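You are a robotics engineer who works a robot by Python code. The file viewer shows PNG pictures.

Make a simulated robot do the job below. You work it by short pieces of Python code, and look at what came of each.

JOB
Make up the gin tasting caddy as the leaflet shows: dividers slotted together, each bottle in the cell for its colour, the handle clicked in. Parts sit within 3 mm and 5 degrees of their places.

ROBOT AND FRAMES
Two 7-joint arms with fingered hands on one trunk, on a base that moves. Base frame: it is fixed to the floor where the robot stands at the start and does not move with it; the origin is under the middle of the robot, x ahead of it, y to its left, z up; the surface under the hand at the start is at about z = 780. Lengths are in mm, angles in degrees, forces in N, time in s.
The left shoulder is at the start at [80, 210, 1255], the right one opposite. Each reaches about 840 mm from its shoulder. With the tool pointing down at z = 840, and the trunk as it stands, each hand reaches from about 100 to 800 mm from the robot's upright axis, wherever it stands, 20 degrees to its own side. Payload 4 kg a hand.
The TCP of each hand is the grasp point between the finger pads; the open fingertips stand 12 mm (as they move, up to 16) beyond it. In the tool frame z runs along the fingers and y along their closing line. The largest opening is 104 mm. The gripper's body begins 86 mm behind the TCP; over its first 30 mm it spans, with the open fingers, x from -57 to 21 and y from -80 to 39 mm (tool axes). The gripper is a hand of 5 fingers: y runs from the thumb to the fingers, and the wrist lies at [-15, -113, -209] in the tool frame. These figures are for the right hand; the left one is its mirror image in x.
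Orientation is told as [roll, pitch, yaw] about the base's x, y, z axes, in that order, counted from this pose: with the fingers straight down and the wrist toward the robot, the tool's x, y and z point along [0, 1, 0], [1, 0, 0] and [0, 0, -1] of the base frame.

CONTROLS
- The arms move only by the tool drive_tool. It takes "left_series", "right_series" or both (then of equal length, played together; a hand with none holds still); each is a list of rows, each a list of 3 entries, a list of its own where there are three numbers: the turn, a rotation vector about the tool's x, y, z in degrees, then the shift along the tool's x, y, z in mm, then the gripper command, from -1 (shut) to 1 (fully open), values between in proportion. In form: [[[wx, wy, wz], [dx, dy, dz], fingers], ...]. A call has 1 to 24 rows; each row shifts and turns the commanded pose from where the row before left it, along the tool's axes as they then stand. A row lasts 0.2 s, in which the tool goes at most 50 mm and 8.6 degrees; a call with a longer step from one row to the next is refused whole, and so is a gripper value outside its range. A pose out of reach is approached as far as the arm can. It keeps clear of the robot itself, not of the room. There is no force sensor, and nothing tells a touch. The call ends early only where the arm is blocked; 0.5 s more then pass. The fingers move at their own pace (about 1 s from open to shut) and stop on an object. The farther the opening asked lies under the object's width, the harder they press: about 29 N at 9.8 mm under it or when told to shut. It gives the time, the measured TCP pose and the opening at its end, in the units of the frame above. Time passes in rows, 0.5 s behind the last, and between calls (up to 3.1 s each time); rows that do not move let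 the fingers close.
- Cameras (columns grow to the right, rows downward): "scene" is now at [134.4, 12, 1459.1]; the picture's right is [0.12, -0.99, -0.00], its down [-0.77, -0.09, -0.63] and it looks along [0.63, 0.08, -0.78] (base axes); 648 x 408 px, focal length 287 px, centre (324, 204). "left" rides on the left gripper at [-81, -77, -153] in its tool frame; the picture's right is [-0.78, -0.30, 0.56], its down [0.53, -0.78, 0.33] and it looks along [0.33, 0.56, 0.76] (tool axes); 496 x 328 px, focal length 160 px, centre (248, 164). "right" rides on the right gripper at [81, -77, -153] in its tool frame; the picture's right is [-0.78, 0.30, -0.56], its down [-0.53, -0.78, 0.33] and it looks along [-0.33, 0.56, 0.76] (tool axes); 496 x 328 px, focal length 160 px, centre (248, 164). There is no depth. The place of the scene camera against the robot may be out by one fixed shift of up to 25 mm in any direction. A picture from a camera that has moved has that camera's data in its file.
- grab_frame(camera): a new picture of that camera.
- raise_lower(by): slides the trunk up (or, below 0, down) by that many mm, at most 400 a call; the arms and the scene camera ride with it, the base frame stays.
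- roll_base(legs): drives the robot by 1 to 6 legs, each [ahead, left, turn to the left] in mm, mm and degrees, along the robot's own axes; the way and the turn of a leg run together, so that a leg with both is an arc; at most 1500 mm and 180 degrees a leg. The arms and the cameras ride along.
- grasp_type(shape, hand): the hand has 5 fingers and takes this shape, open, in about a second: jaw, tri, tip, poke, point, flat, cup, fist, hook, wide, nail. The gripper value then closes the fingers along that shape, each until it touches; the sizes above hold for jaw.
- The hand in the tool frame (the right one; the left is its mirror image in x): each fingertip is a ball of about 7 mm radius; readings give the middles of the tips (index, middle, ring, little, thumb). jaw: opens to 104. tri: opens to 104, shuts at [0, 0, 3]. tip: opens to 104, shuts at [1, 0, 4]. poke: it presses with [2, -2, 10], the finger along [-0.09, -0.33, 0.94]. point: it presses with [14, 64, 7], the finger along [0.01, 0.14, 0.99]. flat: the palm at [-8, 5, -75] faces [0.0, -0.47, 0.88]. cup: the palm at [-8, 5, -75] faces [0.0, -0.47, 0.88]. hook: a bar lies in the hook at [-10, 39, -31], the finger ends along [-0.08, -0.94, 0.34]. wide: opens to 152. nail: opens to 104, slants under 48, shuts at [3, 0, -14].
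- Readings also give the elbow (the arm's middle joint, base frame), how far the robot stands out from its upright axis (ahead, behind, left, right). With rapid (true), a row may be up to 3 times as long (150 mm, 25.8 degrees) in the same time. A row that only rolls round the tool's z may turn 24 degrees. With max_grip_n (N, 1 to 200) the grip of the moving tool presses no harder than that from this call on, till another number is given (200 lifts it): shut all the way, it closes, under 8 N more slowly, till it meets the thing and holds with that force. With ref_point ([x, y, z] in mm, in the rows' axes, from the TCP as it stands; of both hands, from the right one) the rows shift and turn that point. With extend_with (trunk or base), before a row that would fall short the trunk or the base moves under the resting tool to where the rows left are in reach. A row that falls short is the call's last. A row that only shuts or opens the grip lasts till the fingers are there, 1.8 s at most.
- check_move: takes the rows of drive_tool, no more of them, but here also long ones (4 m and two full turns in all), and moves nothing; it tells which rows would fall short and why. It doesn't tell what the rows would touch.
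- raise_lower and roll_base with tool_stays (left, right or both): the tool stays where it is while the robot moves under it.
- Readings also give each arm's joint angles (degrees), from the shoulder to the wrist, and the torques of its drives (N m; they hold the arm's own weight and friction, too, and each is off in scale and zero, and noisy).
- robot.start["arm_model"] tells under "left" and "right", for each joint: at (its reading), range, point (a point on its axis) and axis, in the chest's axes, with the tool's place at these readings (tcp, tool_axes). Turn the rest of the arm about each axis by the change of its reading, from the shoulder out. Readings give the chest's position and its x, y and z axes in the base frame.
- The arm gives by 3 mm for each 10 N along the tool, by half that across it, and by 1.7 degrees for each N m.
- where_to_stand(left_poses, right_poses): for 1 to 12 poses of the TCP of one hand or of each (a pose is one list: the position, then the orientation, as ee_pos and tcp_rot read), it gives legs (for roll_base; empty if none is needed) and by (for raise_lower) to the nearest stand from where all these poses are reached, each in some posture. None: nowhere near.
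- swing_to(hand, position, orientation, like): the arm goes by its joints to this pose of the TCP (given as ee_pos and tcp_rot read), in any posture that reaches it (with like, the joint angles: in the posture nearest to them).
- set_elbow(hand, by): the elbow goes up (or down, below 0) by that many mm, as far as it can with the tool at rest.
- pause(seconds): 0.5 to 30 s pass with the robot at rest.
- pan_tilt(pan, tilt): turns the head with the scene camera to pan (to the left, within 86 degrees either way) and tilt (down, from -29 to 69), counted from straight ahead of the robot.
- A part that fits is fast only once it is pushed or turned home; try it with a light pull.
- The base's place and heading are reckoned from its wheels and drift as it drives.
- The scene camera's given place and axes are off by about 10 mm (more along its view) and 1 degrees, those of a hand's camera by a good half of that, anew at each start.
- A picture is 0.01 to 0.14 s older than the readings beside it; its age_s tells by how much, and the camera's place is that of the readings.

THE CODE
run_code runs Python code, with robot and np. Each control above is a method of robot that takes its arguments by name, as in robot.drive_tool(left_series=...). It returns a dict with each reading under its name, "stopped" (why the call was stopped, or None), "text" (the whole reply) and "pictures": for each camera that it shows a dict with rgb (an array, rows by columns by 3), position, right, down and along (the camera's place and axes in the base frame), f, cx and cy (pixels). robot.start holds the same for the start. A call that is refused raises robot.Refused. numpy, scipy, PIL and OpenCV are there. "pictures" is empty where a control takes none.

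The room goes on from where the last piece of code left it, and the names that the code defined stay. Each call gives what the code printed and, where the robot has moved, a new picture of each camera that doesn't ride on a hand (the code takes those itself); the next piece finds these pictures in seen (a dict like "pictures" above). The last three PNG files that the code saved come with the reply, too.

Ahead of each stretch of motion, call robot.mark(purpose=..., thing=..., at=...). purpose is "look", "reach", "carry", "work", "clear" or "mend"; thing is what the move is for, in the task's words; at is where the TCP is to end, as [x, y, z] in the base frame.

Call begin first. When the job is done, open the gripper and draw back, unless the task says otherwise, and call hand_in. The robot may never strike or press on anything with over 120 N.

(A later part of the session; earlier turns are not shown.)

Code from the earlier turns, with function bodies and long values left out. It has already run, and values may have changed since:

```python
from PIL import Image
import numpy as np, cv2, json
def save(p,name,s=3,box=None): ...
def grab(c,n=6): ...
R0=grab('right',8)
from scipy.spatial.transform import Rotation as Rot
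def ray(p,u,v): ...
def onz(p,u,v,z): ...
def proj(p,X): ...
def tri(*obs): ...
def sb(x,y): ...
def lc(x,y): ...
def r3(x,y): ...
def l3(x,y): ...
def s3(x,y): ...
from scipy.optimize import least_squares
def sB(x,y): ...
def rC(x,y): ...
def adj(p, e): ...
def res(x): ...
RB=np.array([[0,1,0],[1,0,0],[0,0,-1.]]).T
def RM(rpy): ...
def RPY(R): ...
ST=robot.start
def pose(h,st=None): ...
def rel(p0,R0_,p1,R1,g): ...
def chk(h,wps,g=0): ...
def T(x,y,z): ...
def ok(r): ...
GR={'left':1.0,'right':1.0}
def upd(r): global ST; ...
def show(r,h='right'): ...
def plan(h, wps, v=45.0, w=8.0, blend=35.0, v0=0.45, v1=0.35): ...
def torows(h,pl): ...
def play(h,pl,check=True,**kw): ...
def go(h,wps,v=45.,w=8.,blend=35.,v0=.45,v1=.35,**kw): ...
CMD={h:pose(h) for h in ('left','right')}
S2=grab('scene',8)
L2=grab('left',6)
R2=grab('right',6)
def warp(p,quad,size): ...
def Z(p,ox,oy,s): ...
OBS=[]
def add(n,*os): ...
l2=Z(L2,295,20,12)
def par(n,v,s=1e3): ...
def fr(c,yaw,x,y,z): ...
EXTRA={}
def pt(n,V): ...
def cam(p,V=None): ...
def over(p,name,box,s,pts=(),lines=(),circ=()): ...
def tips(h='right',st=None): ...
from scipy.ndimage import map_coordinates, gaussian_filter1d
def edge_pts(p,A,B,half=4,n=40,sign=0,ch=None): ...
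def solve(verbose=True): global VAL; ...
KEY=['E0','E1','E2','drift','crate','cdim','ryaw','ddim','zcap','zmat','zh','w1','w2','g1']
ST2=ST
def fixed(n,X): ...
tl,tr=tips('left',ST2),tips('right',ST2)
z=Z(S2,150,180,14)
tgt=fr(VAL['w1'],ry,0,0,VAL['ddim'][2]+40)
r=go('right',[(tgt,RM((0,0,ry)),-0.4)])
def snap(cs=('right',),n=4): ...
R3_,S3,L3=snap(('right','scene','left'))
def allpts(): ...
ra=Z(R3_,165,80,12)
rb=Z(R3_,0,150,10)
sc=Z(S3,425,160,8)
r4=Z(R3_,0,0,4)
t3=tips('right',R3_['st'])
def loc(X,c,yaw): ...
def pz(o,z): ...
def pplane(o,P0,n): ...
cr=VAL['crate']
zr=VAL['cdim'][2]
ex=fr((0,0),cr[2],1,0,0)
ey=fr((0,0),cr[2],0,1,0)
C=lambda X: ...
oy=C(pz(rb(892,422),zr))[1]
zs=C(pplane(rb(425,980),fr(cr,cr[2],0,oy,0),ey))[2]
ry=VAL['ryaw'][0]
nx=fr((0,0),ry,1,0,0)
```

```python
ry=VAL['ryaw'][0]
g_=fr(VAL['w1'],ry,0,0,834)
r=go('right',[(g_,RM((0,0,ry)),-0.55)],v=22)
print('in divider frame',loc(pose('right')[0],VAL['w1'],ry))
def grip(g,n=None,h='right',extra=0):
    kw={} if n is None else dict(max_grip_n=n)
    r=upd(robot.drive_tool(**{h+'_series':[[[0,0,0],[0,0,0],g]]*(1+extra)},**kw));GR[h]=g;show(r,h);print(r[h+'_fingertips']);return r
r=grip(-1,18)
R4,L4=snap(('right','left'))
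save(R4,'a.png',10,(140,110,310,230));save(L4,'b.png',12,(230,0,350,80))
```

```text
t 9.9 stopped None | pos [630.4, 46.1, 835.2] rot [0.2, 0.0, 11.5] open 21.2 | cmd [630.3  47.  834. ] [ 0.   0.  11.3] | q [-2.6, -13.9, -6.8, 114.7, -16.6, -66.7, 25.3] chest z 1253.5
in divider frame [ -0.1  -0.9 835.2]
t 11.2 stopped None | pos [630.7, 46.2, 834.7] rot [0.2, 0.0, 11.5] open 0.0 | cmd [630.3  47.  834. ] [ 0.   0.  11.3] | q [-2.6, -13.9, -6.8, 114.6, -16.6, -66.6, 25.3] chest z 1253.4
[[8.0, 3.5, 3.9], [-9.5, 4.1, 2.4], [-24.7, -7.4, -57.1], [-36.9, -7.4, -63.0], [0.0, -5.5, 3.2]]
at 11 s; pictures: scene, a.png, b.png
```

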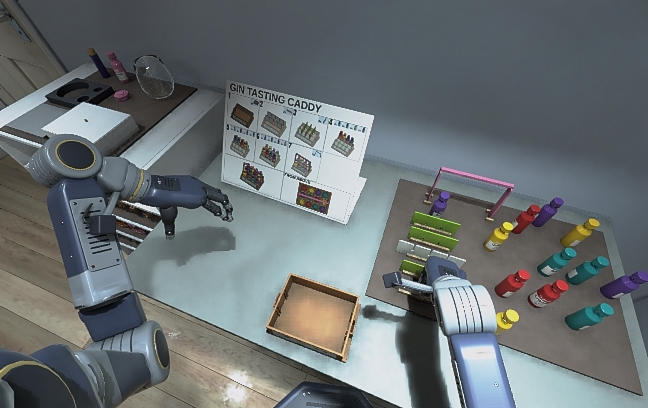

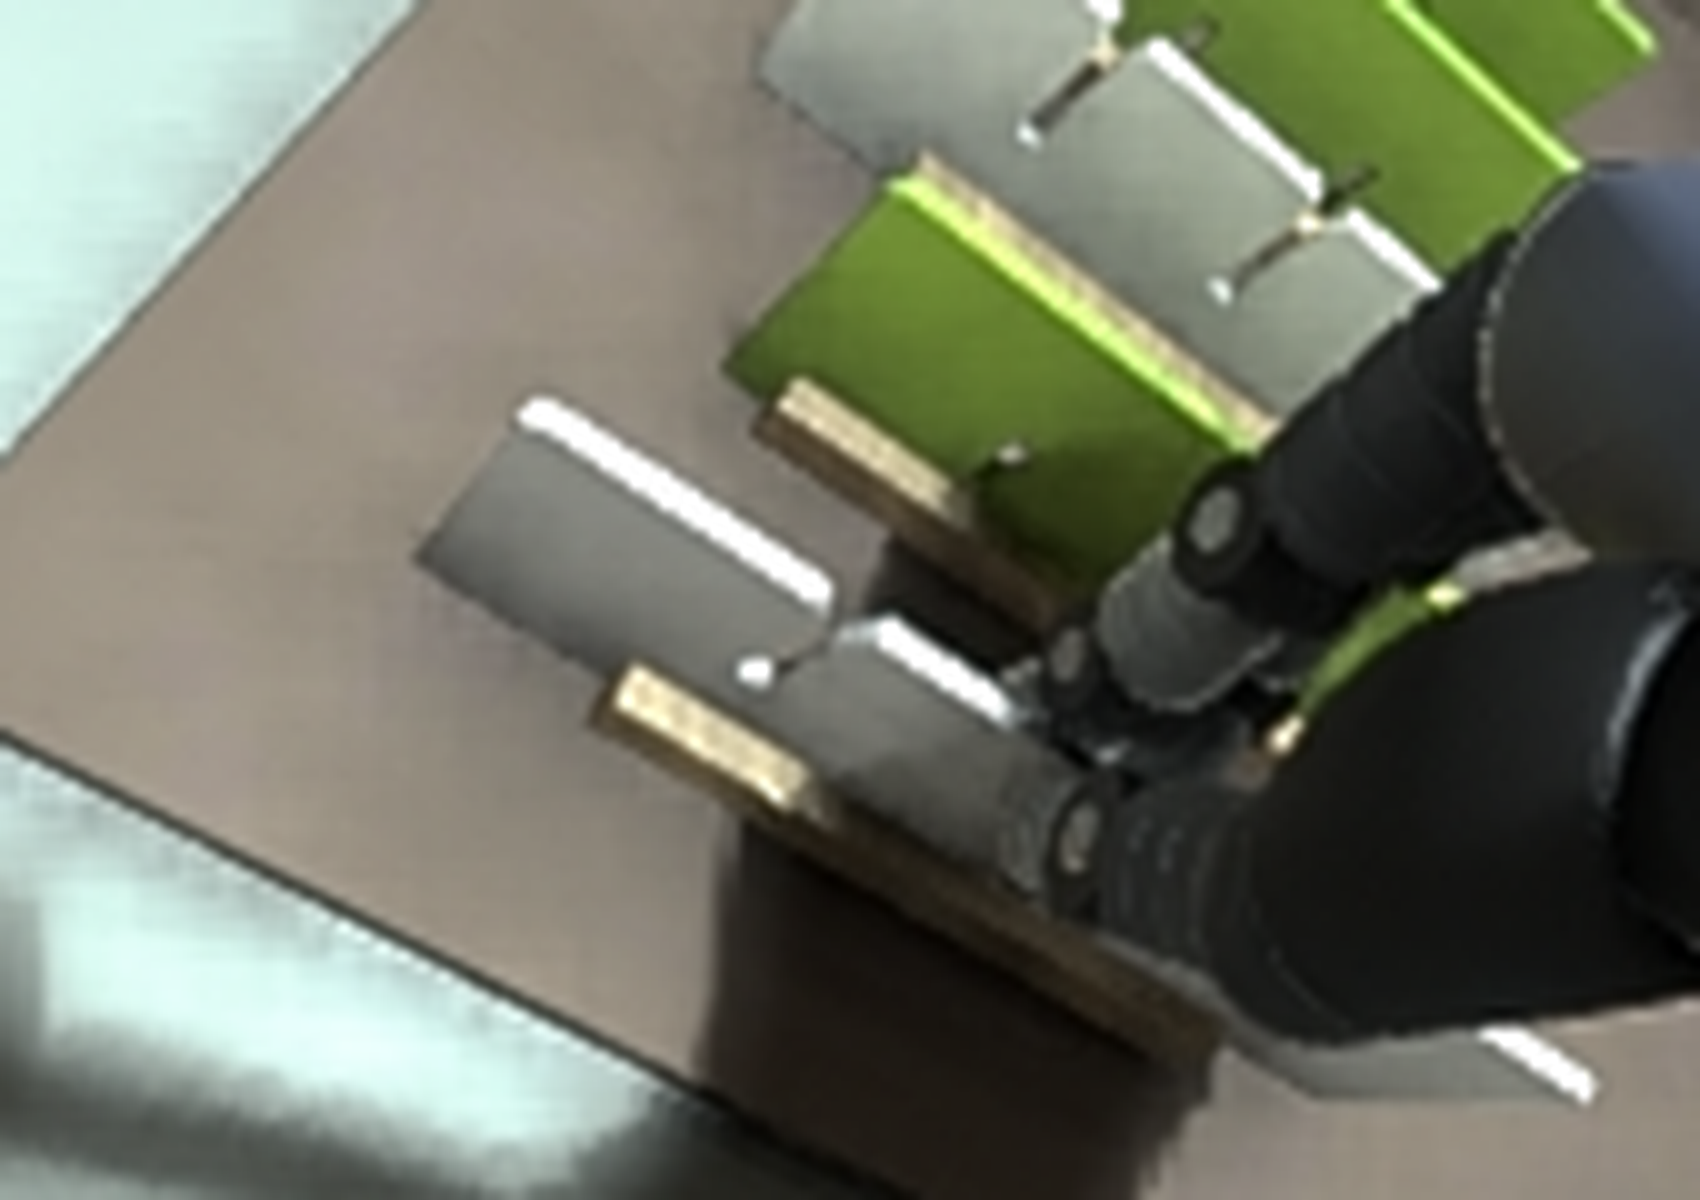

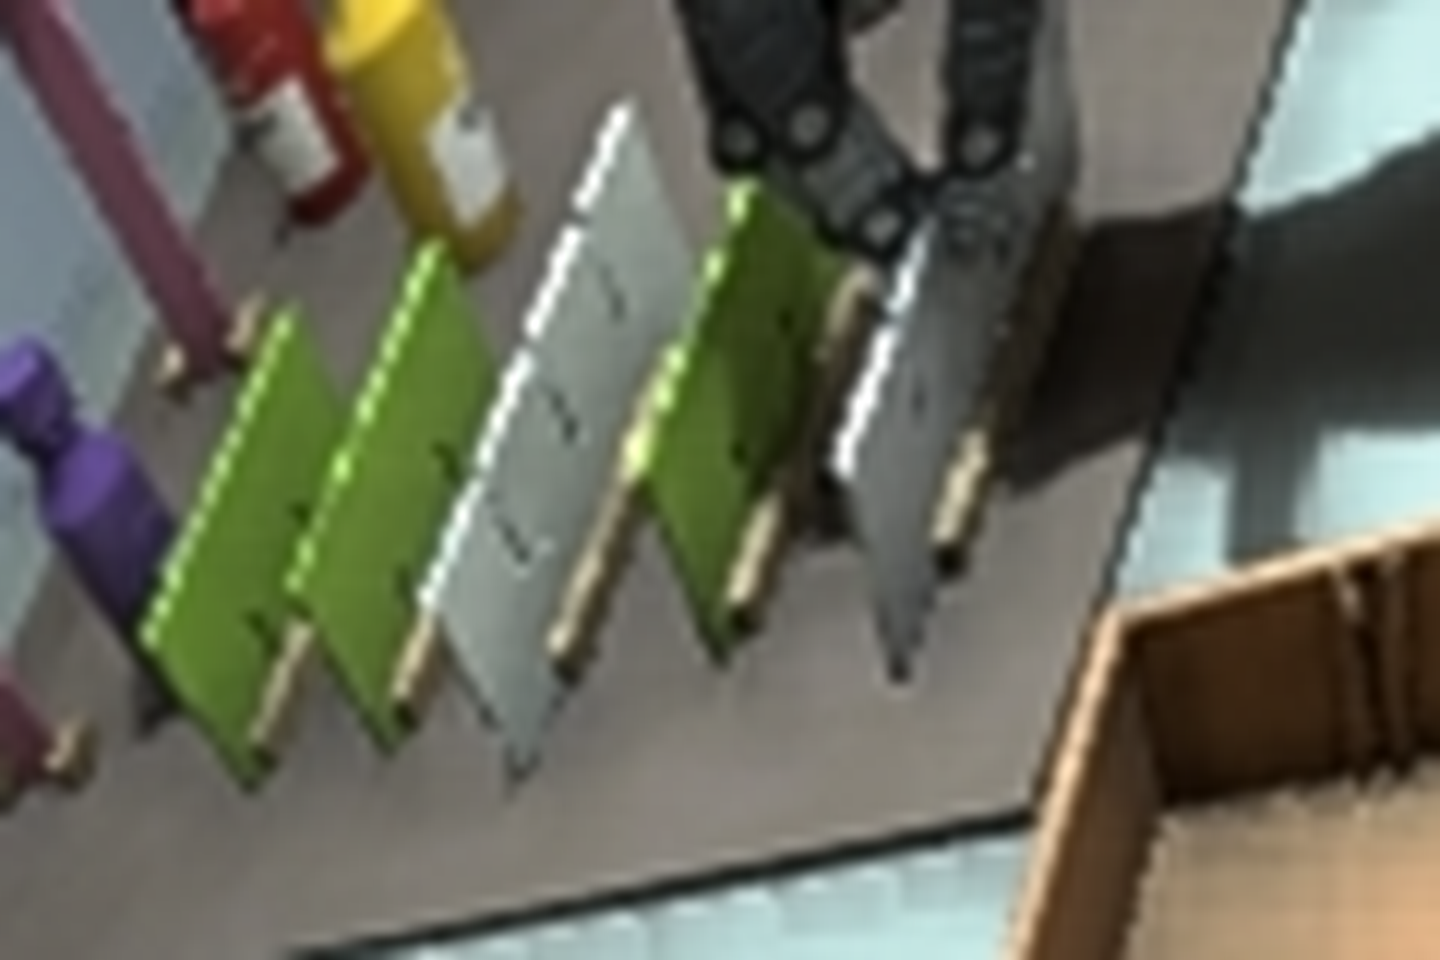

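```python
def plate(c,yaw,hl,zt,h=53.3,t=0): return np.array([fr(c,yaw,t,y,z) for y,z in[(hl,zt),(-hl,zt),(-hl,zt-h),(hl,zt-h),(hl,zt)]])
A=over(R4,None,(170,135,310,230),8,lines=[plate(VAL['w1'],ry,77.8,842,t=-1.8)],circ=[(x,7) for x in tips()[[0,1,4]]])
cr=VAL['crate']
robot.mark(purpose='carry',thing='long divider',at=list(map(float,fr(cr,cr[2],20,0,838))))
r=go('right',[(CMD['right'][0]+[0,0,62],None,None)],v=25)
R5,L5=snap(('right','left'))
dz=pose('right')[0]-pose('right',R4['st'])[0]
B=over(R5,None,(170,135,310,230),8,lines=[plate(VAL['w1'],ry,77.8,842,t=-1.8)+dz],circ=[(x,7) for x in tips()[[0,1,4]]])
Image.fromarray(np.vstack([np.array(A),np.array(B)])).save('a.png');print(r['right_fingertips'])
```

```text
t 12.5 stopped None | pos [629.6, 45.2, 897.1] rot [0.2, -0.1, 11.3] open 0.0 | cmd [630.3  47.  896. ] [ 0.   0.  11.3] | q [-2.7, -8.7, -7.4, 123.8, -15.6, -80.7, 22.3] chest z 1253.5
[[11.4, 0.4, 3.4], [-9.5, 3.4, 1.1], [-25.0, -6.5, -64.5], [-36.8, -6.2, -70.4], [0.5, -2.8, 1.8]]
at 12 s; pictures: scene, a.png
```

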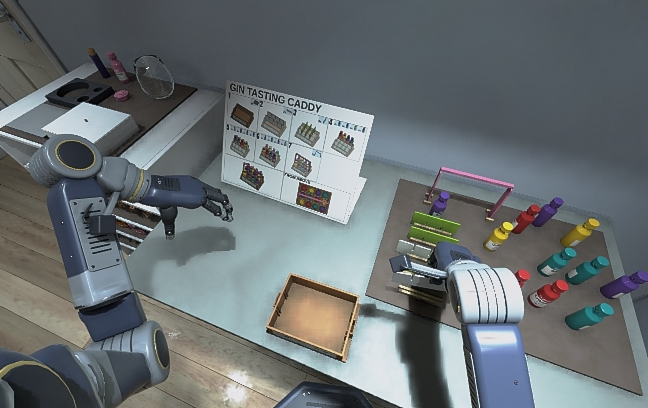

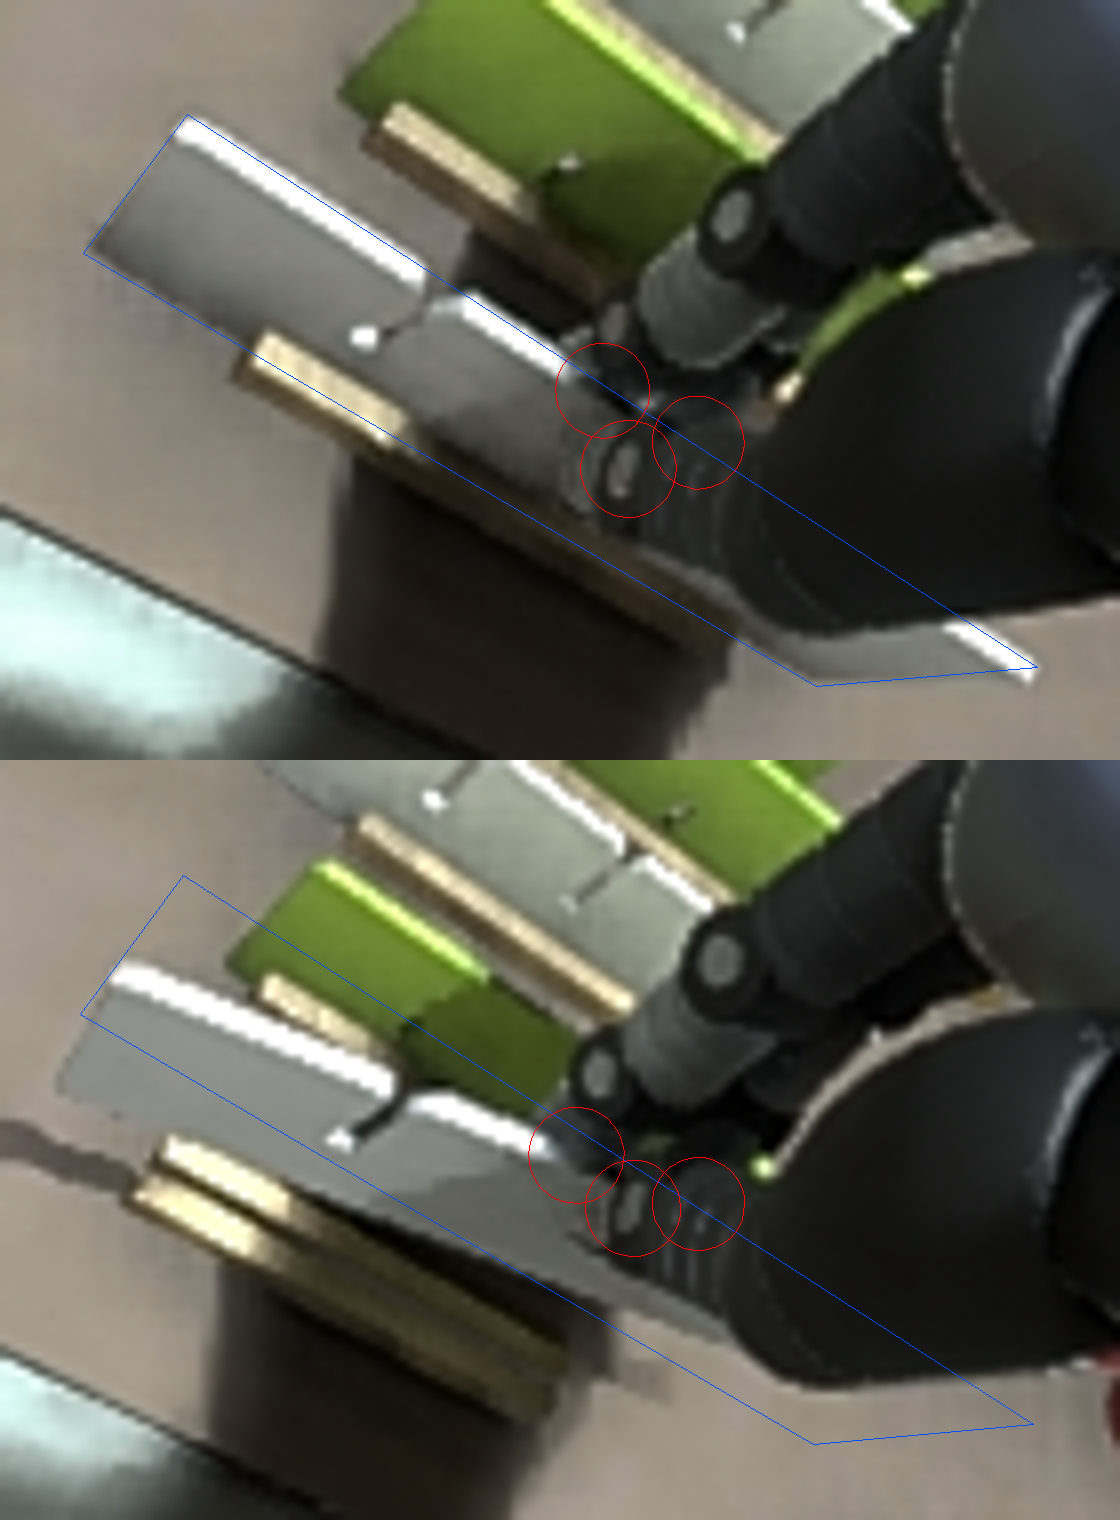

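```python
R5b,L5b,S5=snap(('right','left','scene'),6)
save(R5b,'a.png',14,(168,140,300,230));save(L5b,'b.png',16,(260,0,345,60));save(S5,'c.png',14,(380,240,475,320))
r=robot.grab_frame(camera='right');print(r.keys())
```

```text
dict_keys(['stopped', 'text', 'taken', 'pictures'])
at 12 s; pictures: a.png, b.png, c.png
```

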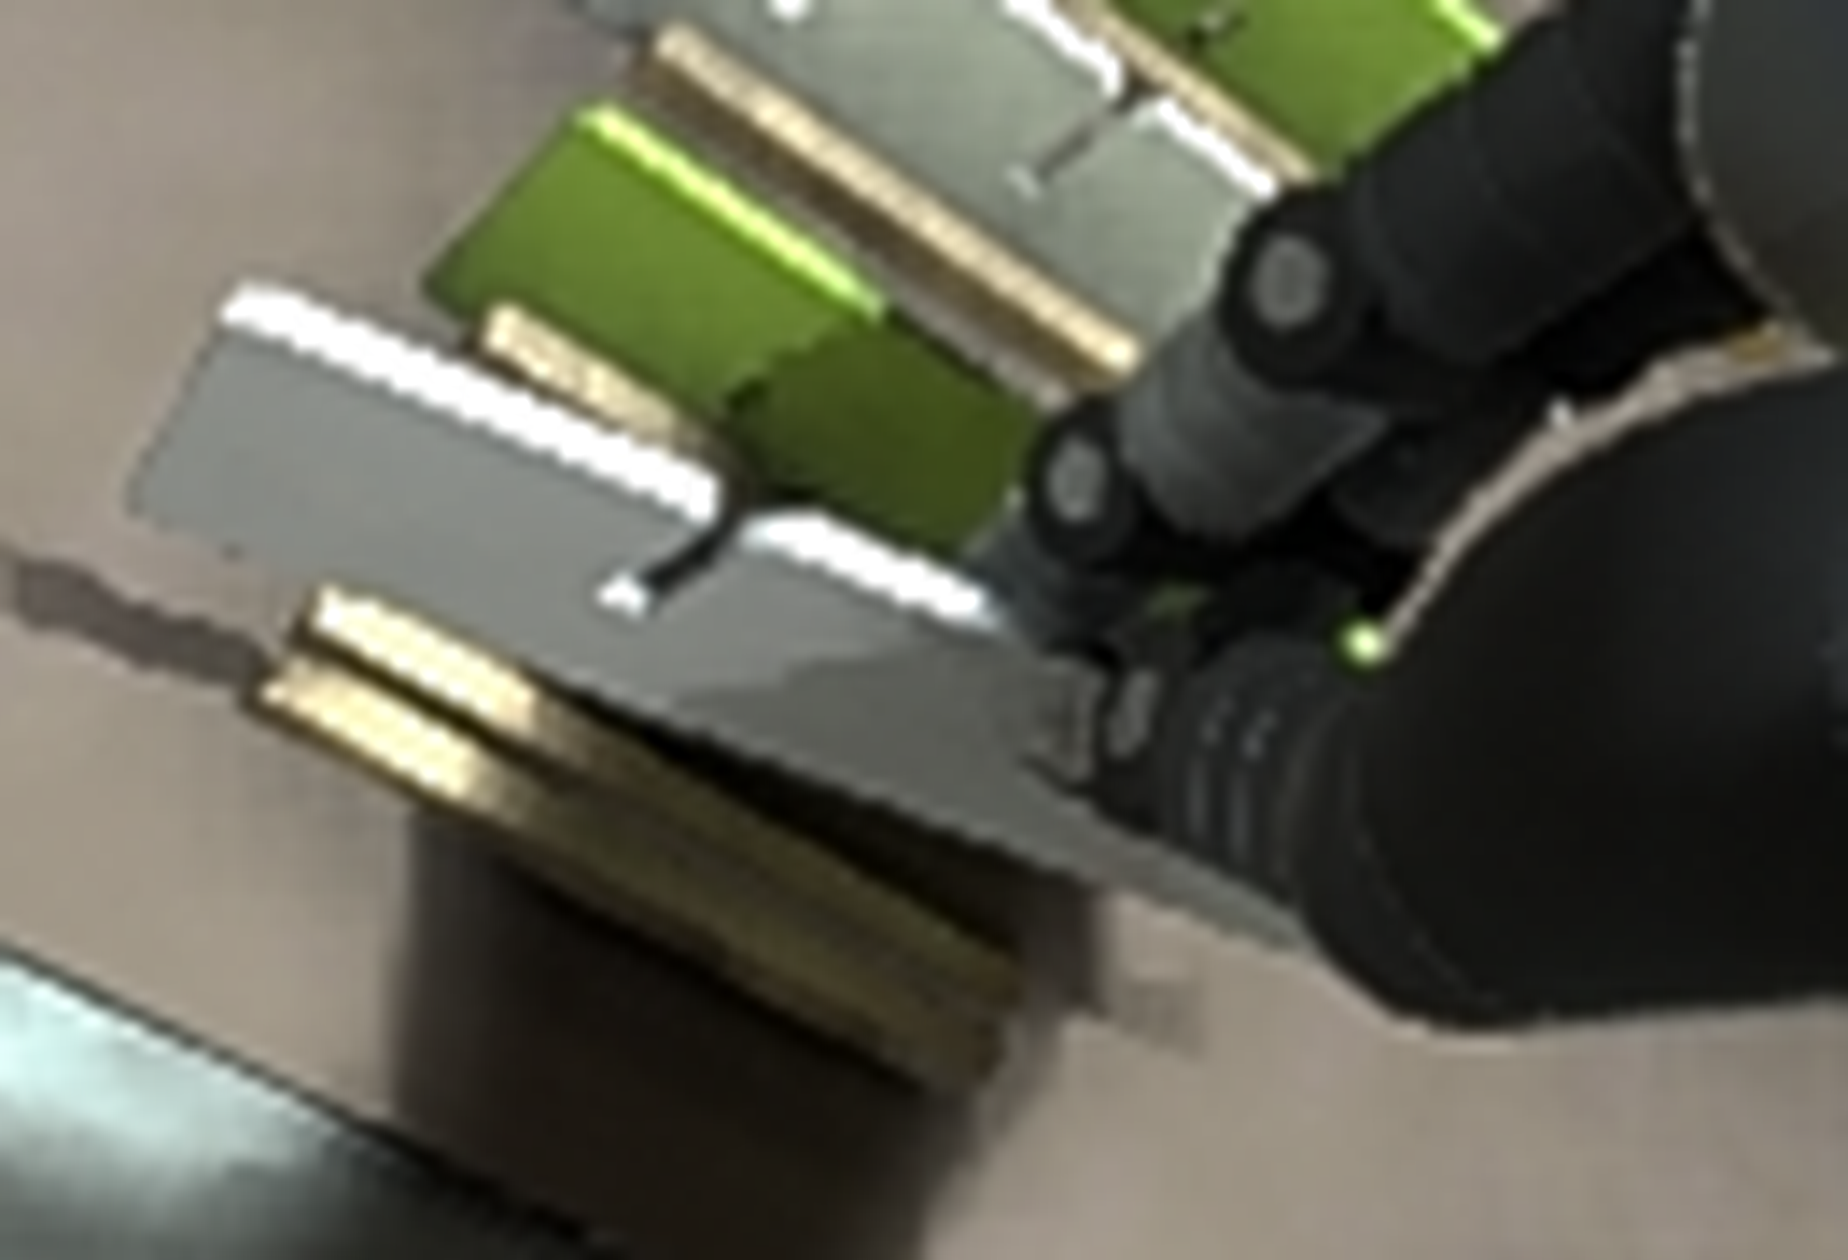

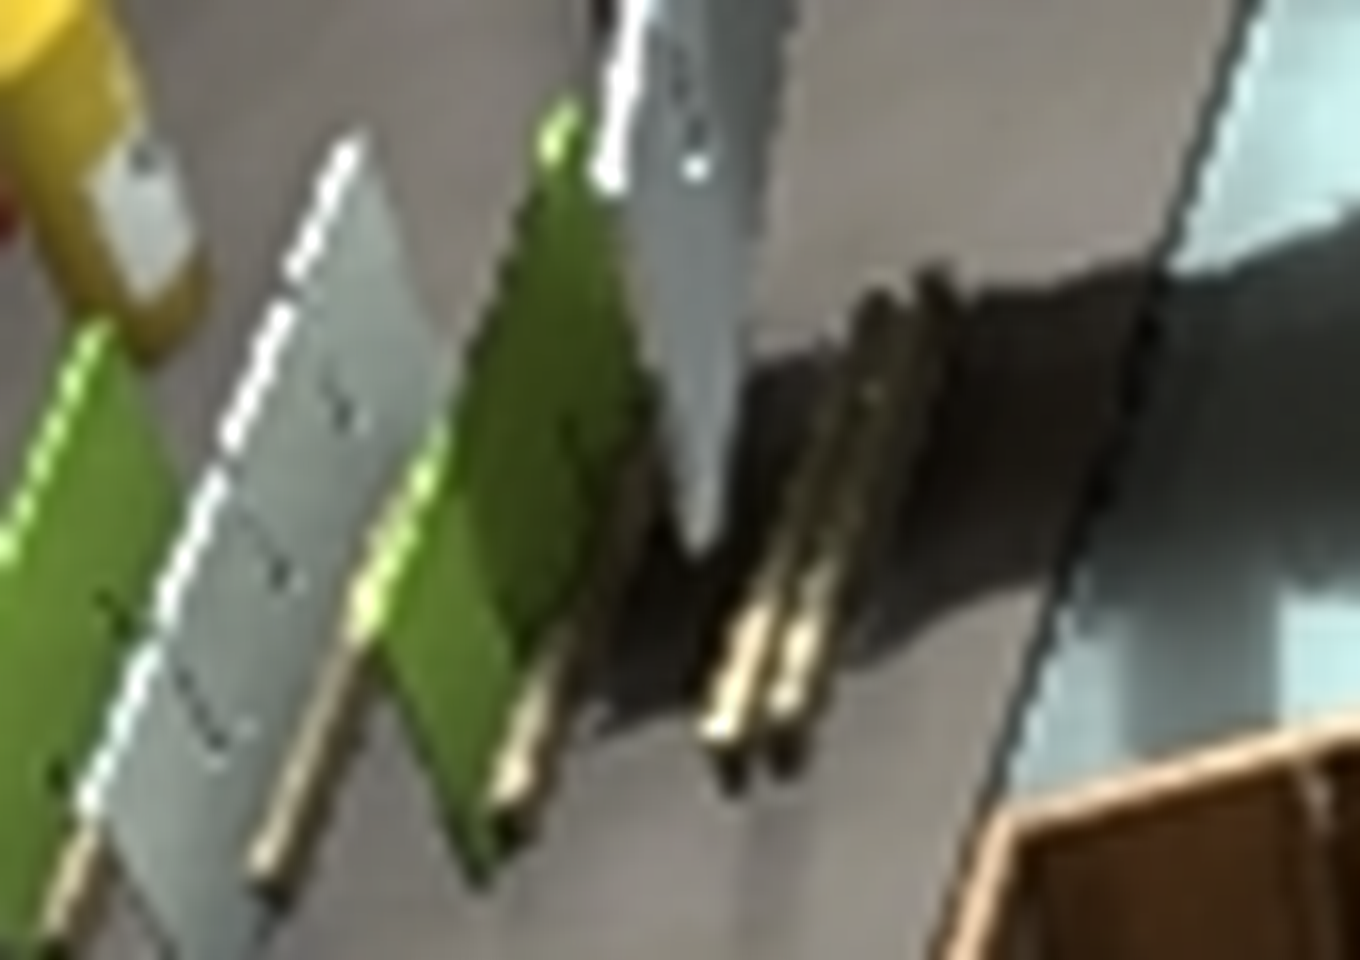

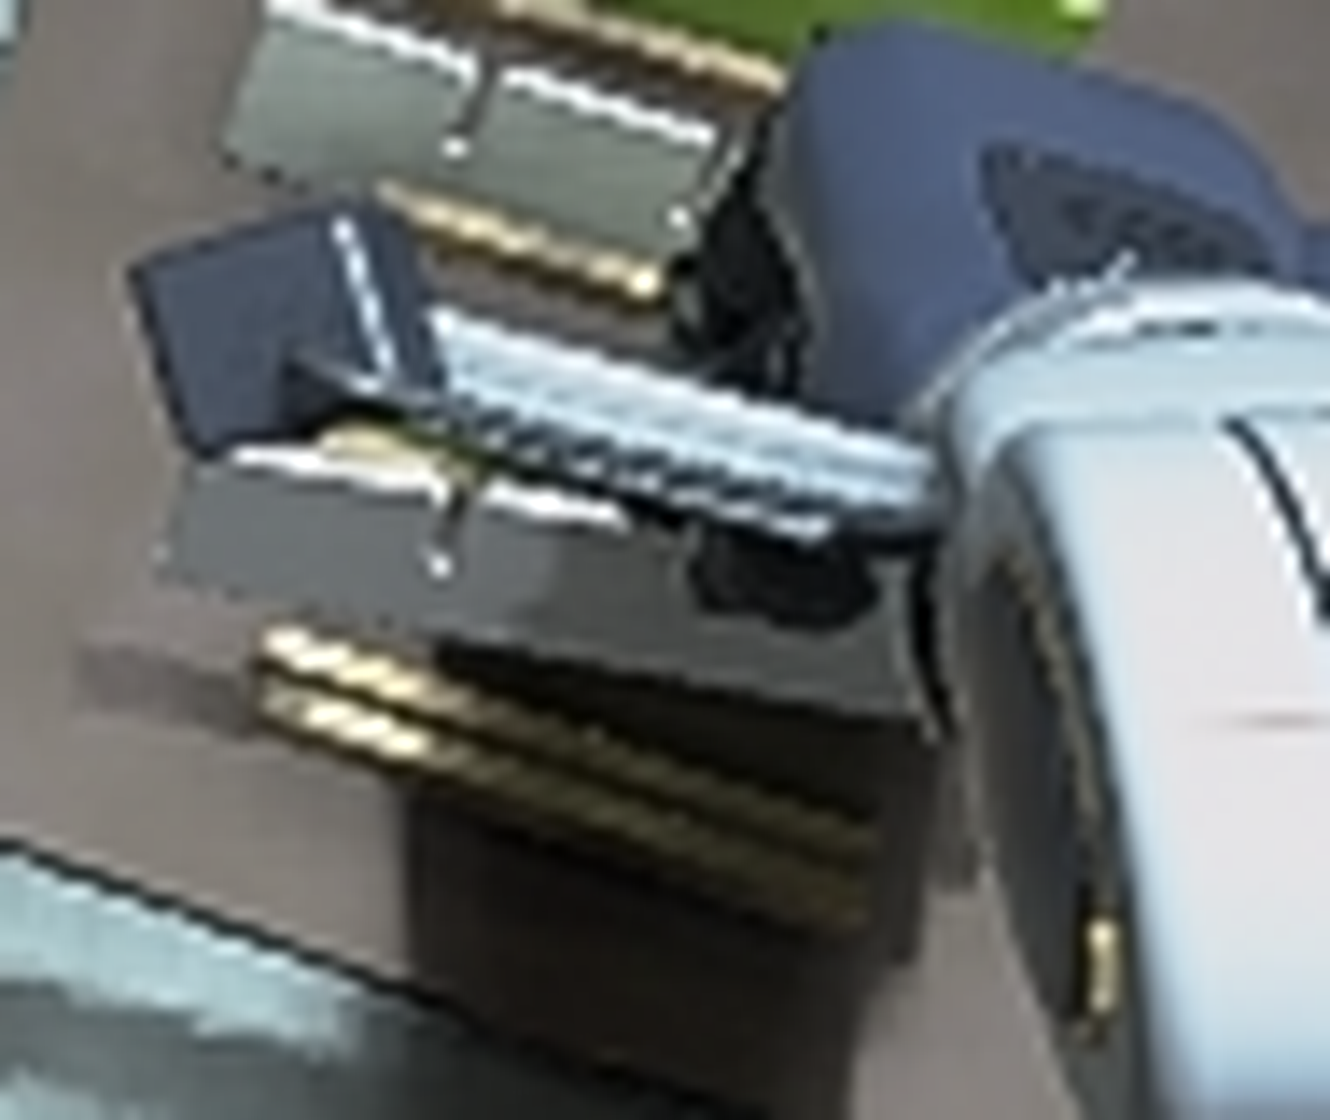

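```python
def fitbody(obs,T0,prior=(5,5,5,8,8,8),verbose=True):
    # obs: (view,u,v), model point or (A,B) line ; T0=(p,R) in the base frame
    cams={id(o[0][0]):cam(o[0][0]) for o in obs}
    def f(x):
        R=T0[1]@Rot.from_rotvec(np.radians(x[3:])).as_matrix();p=T0[0]+T0[1]@x[:3];r=[]
        for o in obs:
            (v,u_,v_),m=o[:2];sg=o[2] if len(o)>2 else .4
            q=proj(cams[id(v)],p+np.atleast_2d(np.array(m,float))@R.T)
            if len(q)==1: r+=list((q[0]-[u_,v_])/sg)
            else:
                t=(q[1]-q[0])/np.linalg.norm(q[1]-q[0]);d=np.array([u_,v_])-q[0];r.append((t[0]*d[1]-t[1]*d[0])/sg)
        return np.r_[r,x/np.array(prior)]
    s=least_squares(f,np.zeros(6));x=s.x
    if verbose: print('res',s.fun[:-6],'\nsd',np.round(np.sqrt(np.diag(np.linalg.inv(s.jac.T@s.jac))),2).tolist())
    return T0[0]+T0[1]@x[:3],T0[1]@Rot.from_rotvec(np.radians(x[3:])).as_matrix()
def RZ(y): return Rot.from_euler('z',y,degrees=True).as_matrix()
def inv(T_): return -T_[1].T@T_[0],T_[1].T
def mul(A,B): return A[0]+A[1]@B[0],A[1]@B[1]
def desc(T_): return np.round(T_[0],2).tolist(),np.round(Rot.from_matrix(T_[1]).as_euler('xyz',degrees=True),2).tolist()
HL,HH,TT=77.7,53.3,1.7
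TOP=((0,HL,0),(0,-HL,0));BOT=((-TT,HL,-HH),(-TT,-HL,-HH))
za=Z(R5b,168,140,14);zb=Z(L5b,260,0,16);zc=Z(S5,380,240,14)
ob=[(za(232,300),(0,HL,0)),(za(127,510),(-TT,HL,-HH)),(za(625,595),(0,40,-27),.7),(za(700,490),TOP),(za(960,605),TOP),(za(520,665),BOT),(za(1100,880),BOT),(za(1290,950),BOT),
(zb(605,190),(0,HL,0)),(zb(697,555),(-TT,HL,-HH)),(zb(795,10),BOT),(zb(632,10),TOP),
(zc(160,560),(-TT,HL,-HH),.7),(zc(440,635),BOT),(zc(920,715),BOT),(zc(440,565),(0,40,-27),.6),(zc(620,520),TOP),(zc(250,455),TOP)]
Tt=pose('right');Tp=fitbody(ob,(Tt[0]+[0,0,7],RZ(ry+9)))
print('plate',desc(Tp));HELD=mul(inv(Tt),Tp);print('in tool (upright axes)',desc(mul((np.zeros(3),RB),HELD)))
```

```text
res [ 0.4 -0.2 -0.  -0.4 -0.4 -1.  -0.8  0.2  1.2  0.3 -0.1 -0.2  0.2  1.6 -0.5  0.6 -0.4  0.4  2.4  0.2 -1.3 -0.3 -0.8 -0.   0.1] 
sd [0.5, 0.39, 0.9, 0.55, 0.38, 0.31]
plate ([625.31, 46.25, 904.16], [-4.0, -3.68, 19.4])
in tool (upright axes) ([-3.99, 1.89, 7.06], [-4.18, -3.56, 8.12])
at 12 s; pictures: none, as the robot has not moved
```

```python
def CF(x,y,z,yaw=0,roll=0,pitch=0):
    cr=VAL['crate'];return fr(cr,cr[2],x,y,z),RZ(cr[2]+yaw)@Rot.from_euler('xy',[roll,pitch],degrees=True).as_matrix()
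def incr(T_): return mul(inv(CF(0,0,0)),T_)
def tool_for(Tp): return mul(Tp,inv(HELD))
A=tool_for(CF(20,0,910));B=tool_for(CF(20,0,897))
r=go('right',[A+(None,),B+(None,15)],v=35,w=5);print(r['right_fingertips'])
R6,L6,S6=snap(('right','left','scene'),5)
def plines(Tp,hl=None,t=None):
    hl=hl or HL;t=TT if t is None else t
    return [Tp[0]+np.array([(x,hl,0),(x,-hl,0),(x,-hl,-HH),(x,hl,-HH),(x,hl,0)])@Tp[1].T for x in(-t,)]
def clines():
    zr=VAL['cdim'][2];return [np.array([CF(a*sx,b*sy,zr)[0] for sx,sy in[(1,1),(1,-1),(-1,-1),(-1,1),(1,1)]]) for a,b in[(58.2,78.1),(62.3,82.2)]]
Tp=mul(pose('right'),HELD)
over(R6,'a.png',(130,130,330,300),9,lines=plines(Tp)+clines());over(L6,'b.png',(295,0,410,145),12,lines=plines(Tp)+clines());
```

```text
t 14.8 stopped None | pos [483.0, 231.2, 892.0] rot [3.9, 4.1, 5.3] open 0.0 | cmd [482.7 230.7 889.6] [3.6 4.1 5.2] | q [-30.8, 14.5, -33.1, 103.8, -25.9, -107.1, 76.2] chest z 1254.0
[[7.1, -0.2, 3.2], [-10.3, 2.8, 1.1], [-25.1, -4.5, -65.8], [-37.4, -5.5, -71.6], [-2.2, -2.8, 1.3]]
at 15 s; pictures: scene, a.png, b.png
```

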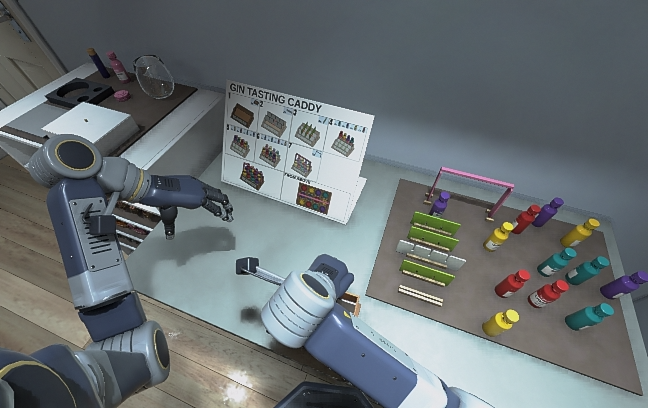

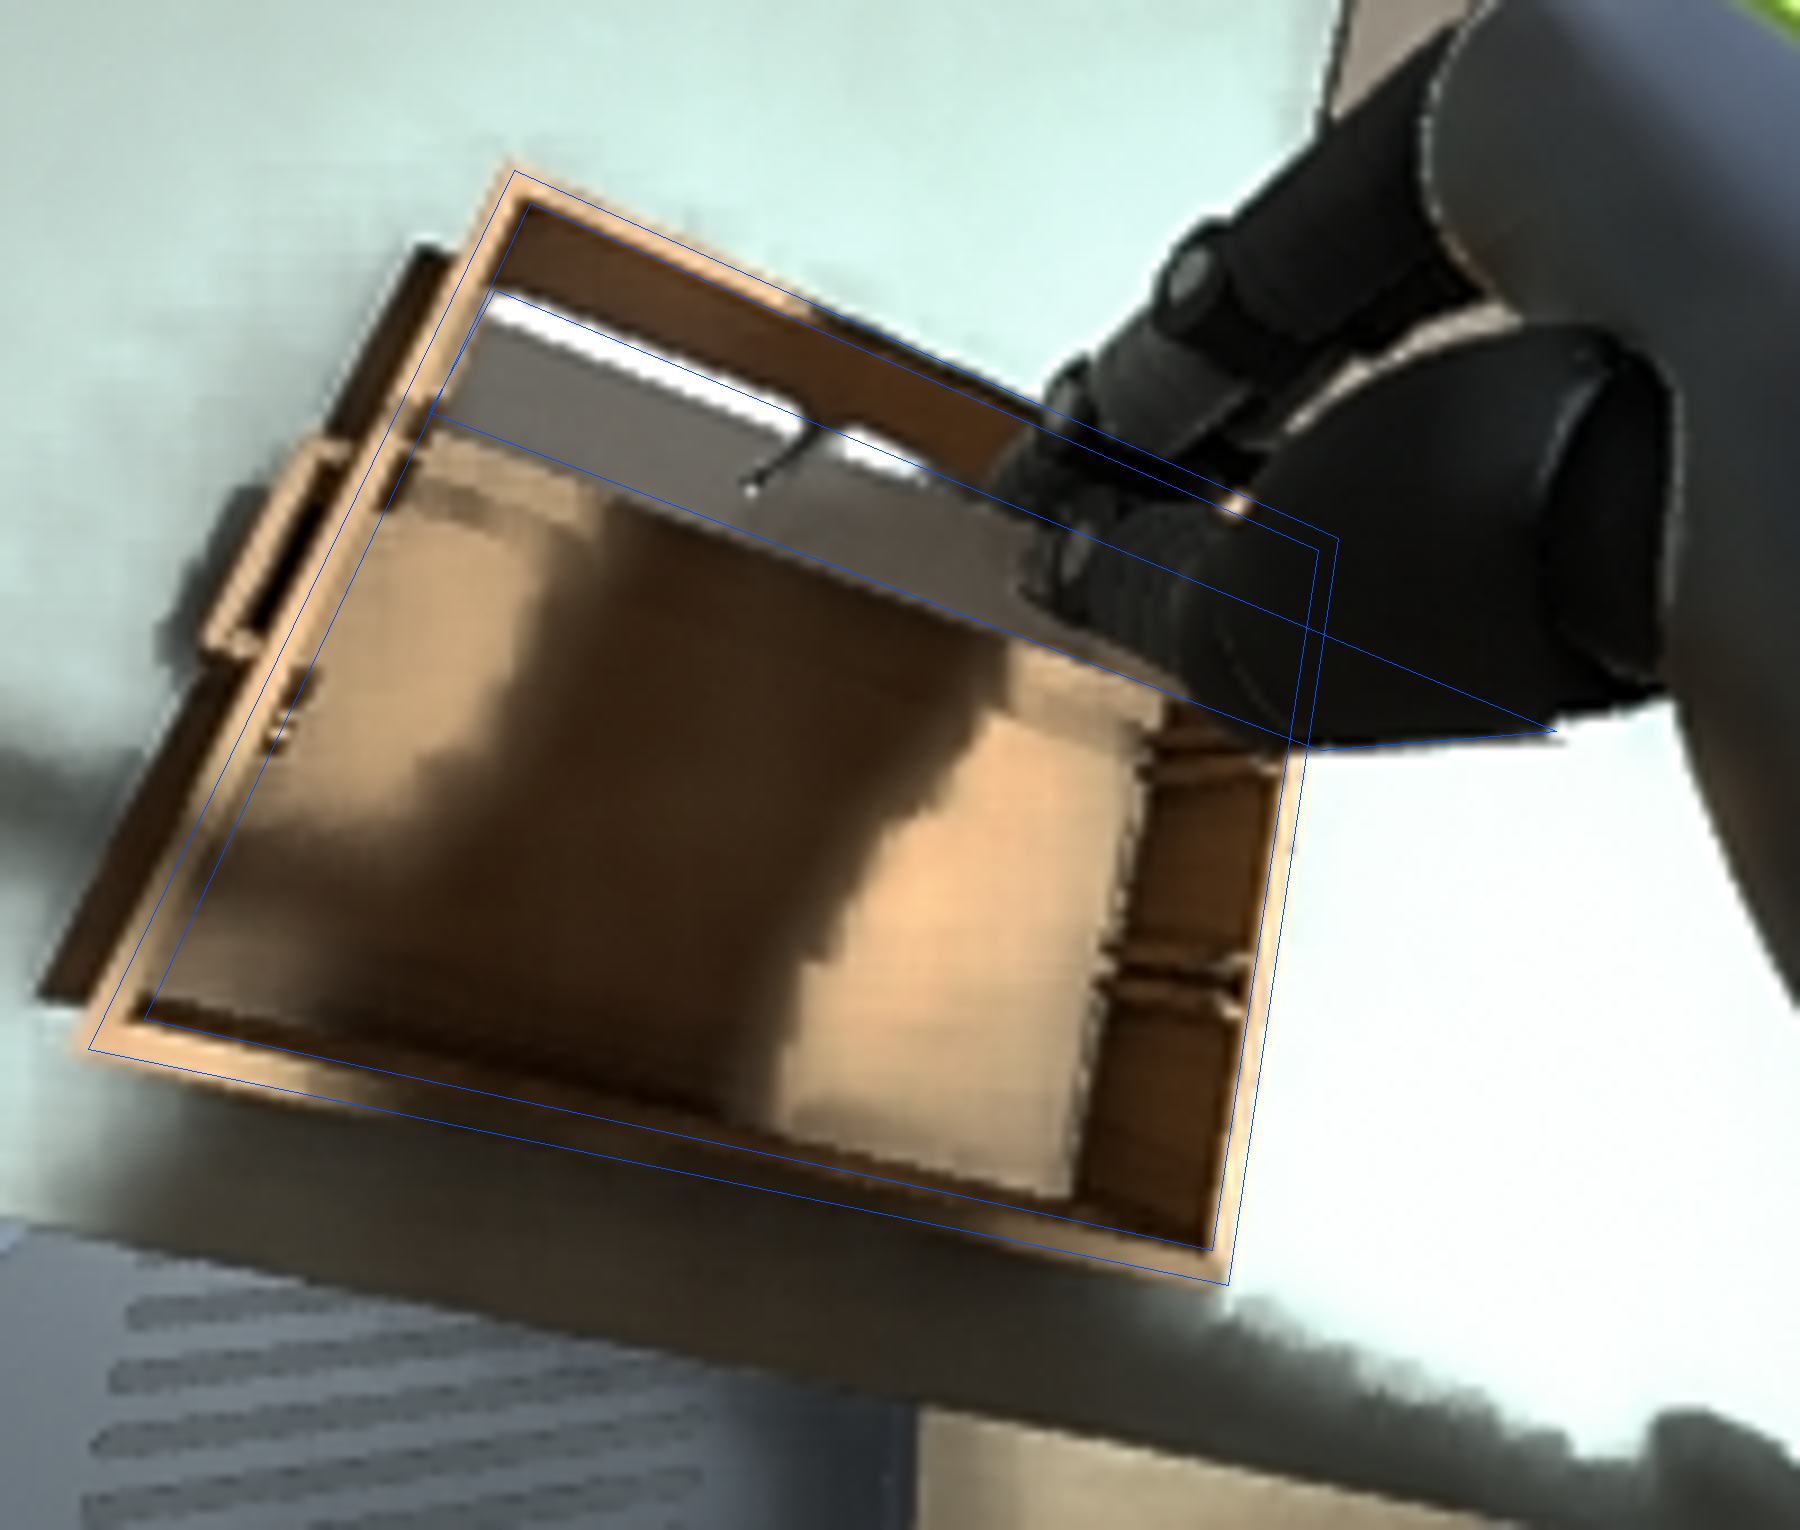

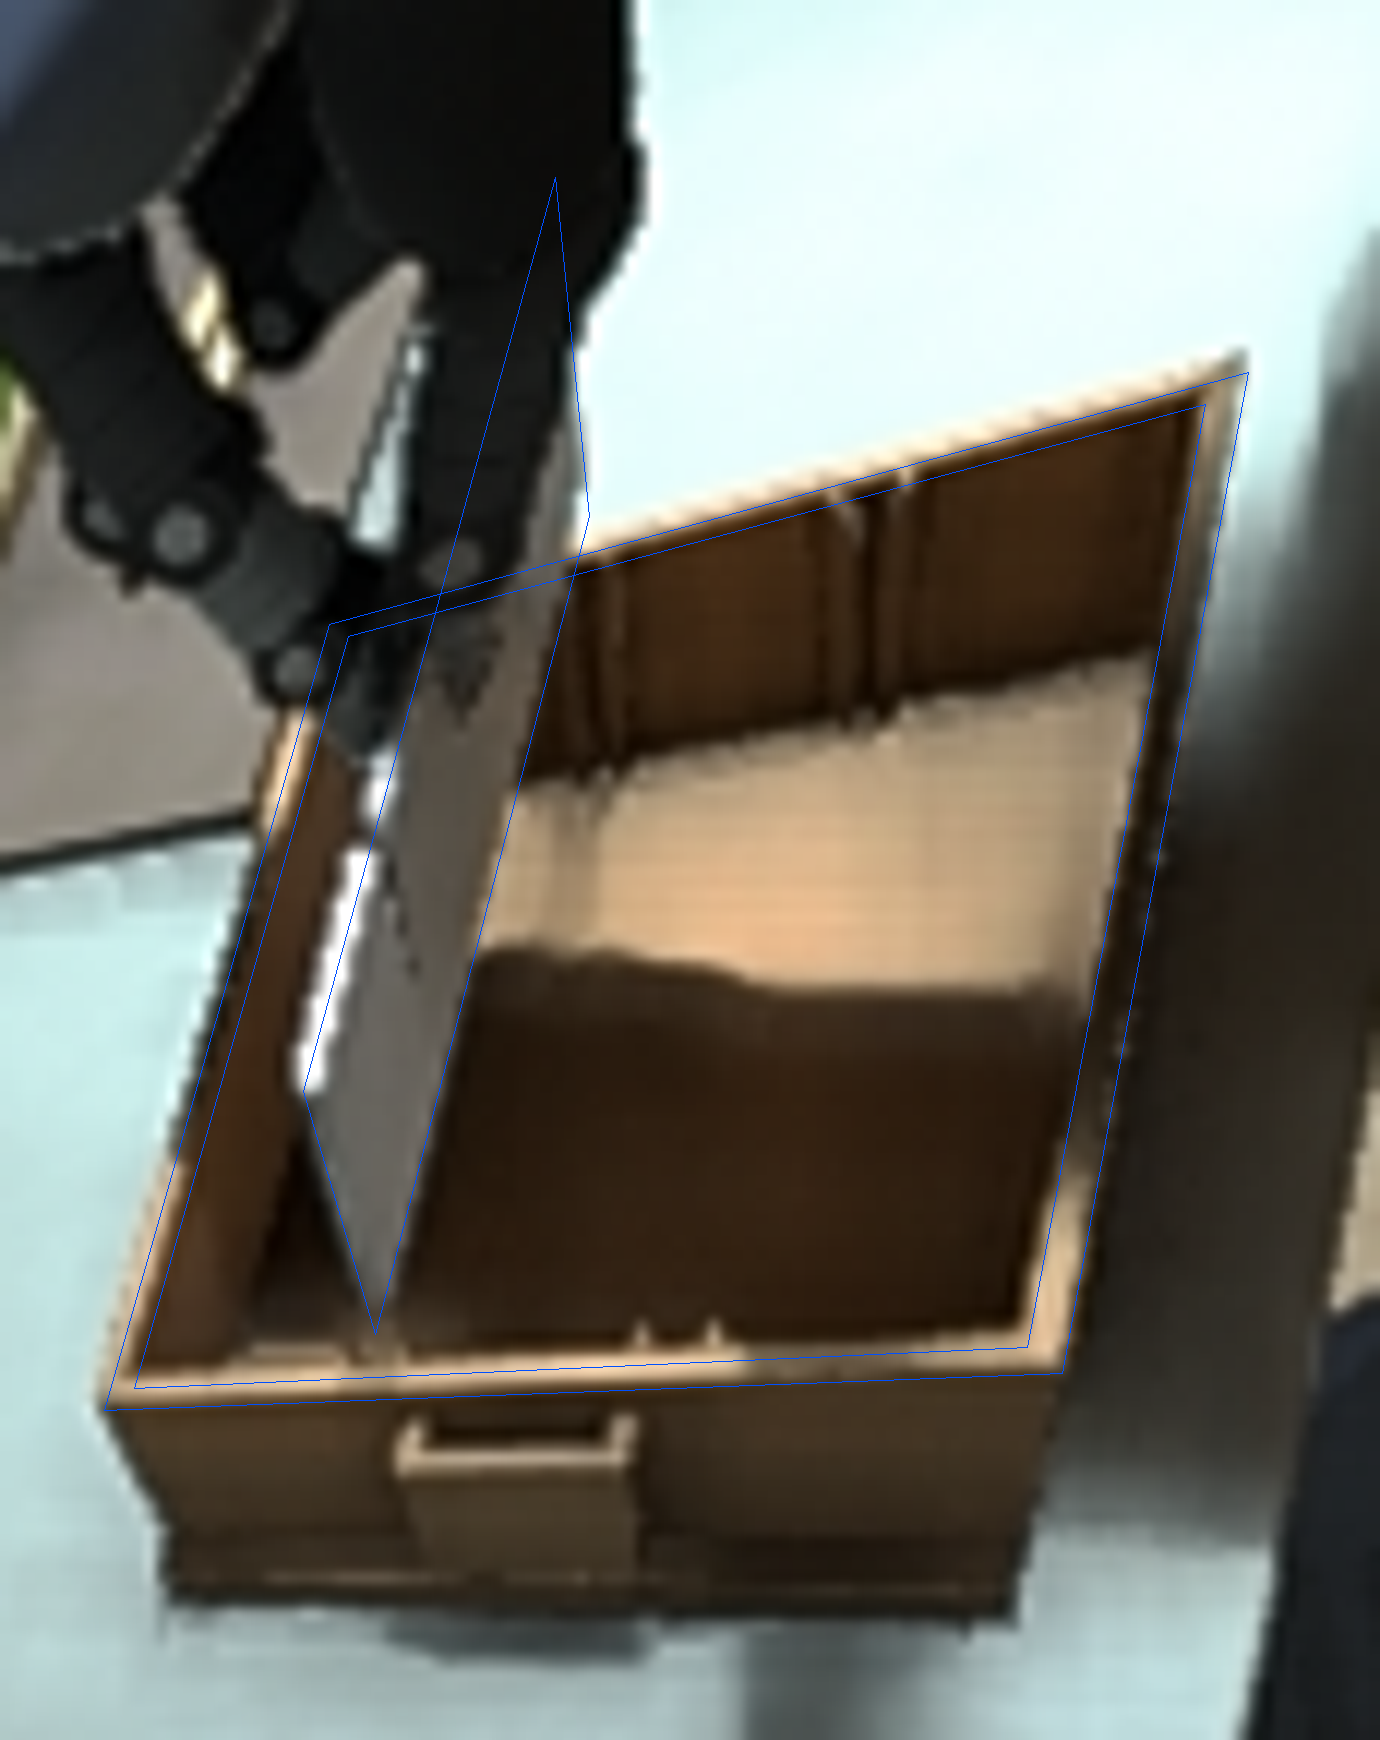

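```python
def edgefind(p,q,A,B,rng=1.3,step=2.,mask=None,thr=6):
    a,b=proj(q,[A,B]);Lp=np.linalg.norm(b-a);t=(b-a)/Lp;nn=np.array([-t[1],t[0]]);n=max(2,int(Lp/step))
    o=np.arange(-rng-1.5,rng+1.51,.1);img=p['rgb'].astype(float);out=[];inner=np.abs(o)<=rng
    for s_ in (np.arange(n)+.5)/n:
        c=a+(b-a)*s_
        if not(3<c[0]<img.shape[1]-3 and 3<c[1]<img.shape[0]-3) or(mask is not None and mask[int(c[1]),int(c[0])]): continue
        xy=c+np.linspace(-1,1,5)[:,None,None]*t+o[None,:,None]*nn
        pr=np.stack([map_coordinates(img[...,k],[xy[...,1]-.5,xy[...,0]-.5],order=1).mean(0) for k in range(3)],1)
        d=np.linalg.norm(gaussian_filter1d(pr,4,axis=0,order=1),axis=1)*10
        i=np.where(inner)[0];j=i[np.argmax(d[i])]
        if d[j]>thr and j not in(i[0],i[-1]): out.append(c+o[j]*nn)
    return np.array(out).reshape(-1,2)
CI=[58.2,78.1];CO=[62.3,82.2]
def rimedges():
    zr=VAL['cdim'][2];E=[]
    for a,b in(CI,CO):
        c=[CF(a*sx,b*sy,zr)[0] for sx,sy in[(1,1),(1,-1),(-1,-1),(-1,1)]];E+=[(c[i],c[(i+1)%4]) for i in range(4)]
    return E
def polymask(p,polys):
    m=np.zeros(p['rgb'].shape[:2],np.uint8)
    for P_ in polys: cv2.fillPoly(m,[np.int32(np.round(P_))],1)
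    return cv2.dilate(m,np.ones((5,5),np.uint8))>0
def register(p,mask=None,E=None,prior=(1.2,1.2,1.2,.25,.25,.25),x0=None):
    E=E or rimedges();k='n%d'%id(p);x=np.zeros(6) if x0 is None else np.array(x0,float)
    for rng in(1.6,1.2,1.):
        VAL[k]=x;q=cam(p);D=[(A,B,edgefind(p,q,A,B,rng,mask=mask)) for A,B in E]
        def f(x,split=False):
            VAL[k]=x;q=cam(p);r=[]
            for A,B,U in D:
                a,b=proj(q,[A,B]);t=(b-a)/np.linalg.norm(b-a);r.append((t[0]*(U[:,1]-a[1])-t[1]*(U[:,0]-a[0])))
            if split: return r
            return np.r_[np.concatenate(r)/.3,2*x/np.array(prior)]
        x=least_squares(f,x,loss='soft_l1').x
    print('reg',np.round(x,2).tolist(),[(len(r),round(float(np.median(r)),2)) for r in f(x,True) if len(r)]);VAL[k]=x
_cam=cam
HANDR=np.array([(240,190),(246,165),(288,135),(300,120),(496,120),(496,328),(400,328),(330,250),(315,210),(270,216),(242,200)])
mR=polymask(R6,[HANDR,proj(cam(R6),plines(Tp)[0])]);mL=polymask(L6,[proj(cam(L6),plines(Tp)[0]),[(295,0),(350,0),(345,50),(325,65),(295,50)]])
register(R6,mR);register(L6,mL)
over(R6,'a.png',(160,140,320,230),12,lines=clines());over(L6,'b.png',(300,25,365,125),18,lines=clines());
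```

```text
reg [-0.11, 0.43, 3.17, -0.13, 0.07, -0.28] [(18, 0.01), (25, 0.04), (49, -0.1), (42, -0.05), (30, -0.19), (25, -0.05), (48, 0.1), (55, 0.1)]
reg [0.25, 4.69, 5.16, 0.41, 0.69, -0.68] [(12, -0.08), (6, -1.06), (38, -0.05), (34, 0.2), (18, -0.11), (23, 0.22), (40, -0.05), (40, -0.1)]
at 15 s; pictures: a.png, b.png
```

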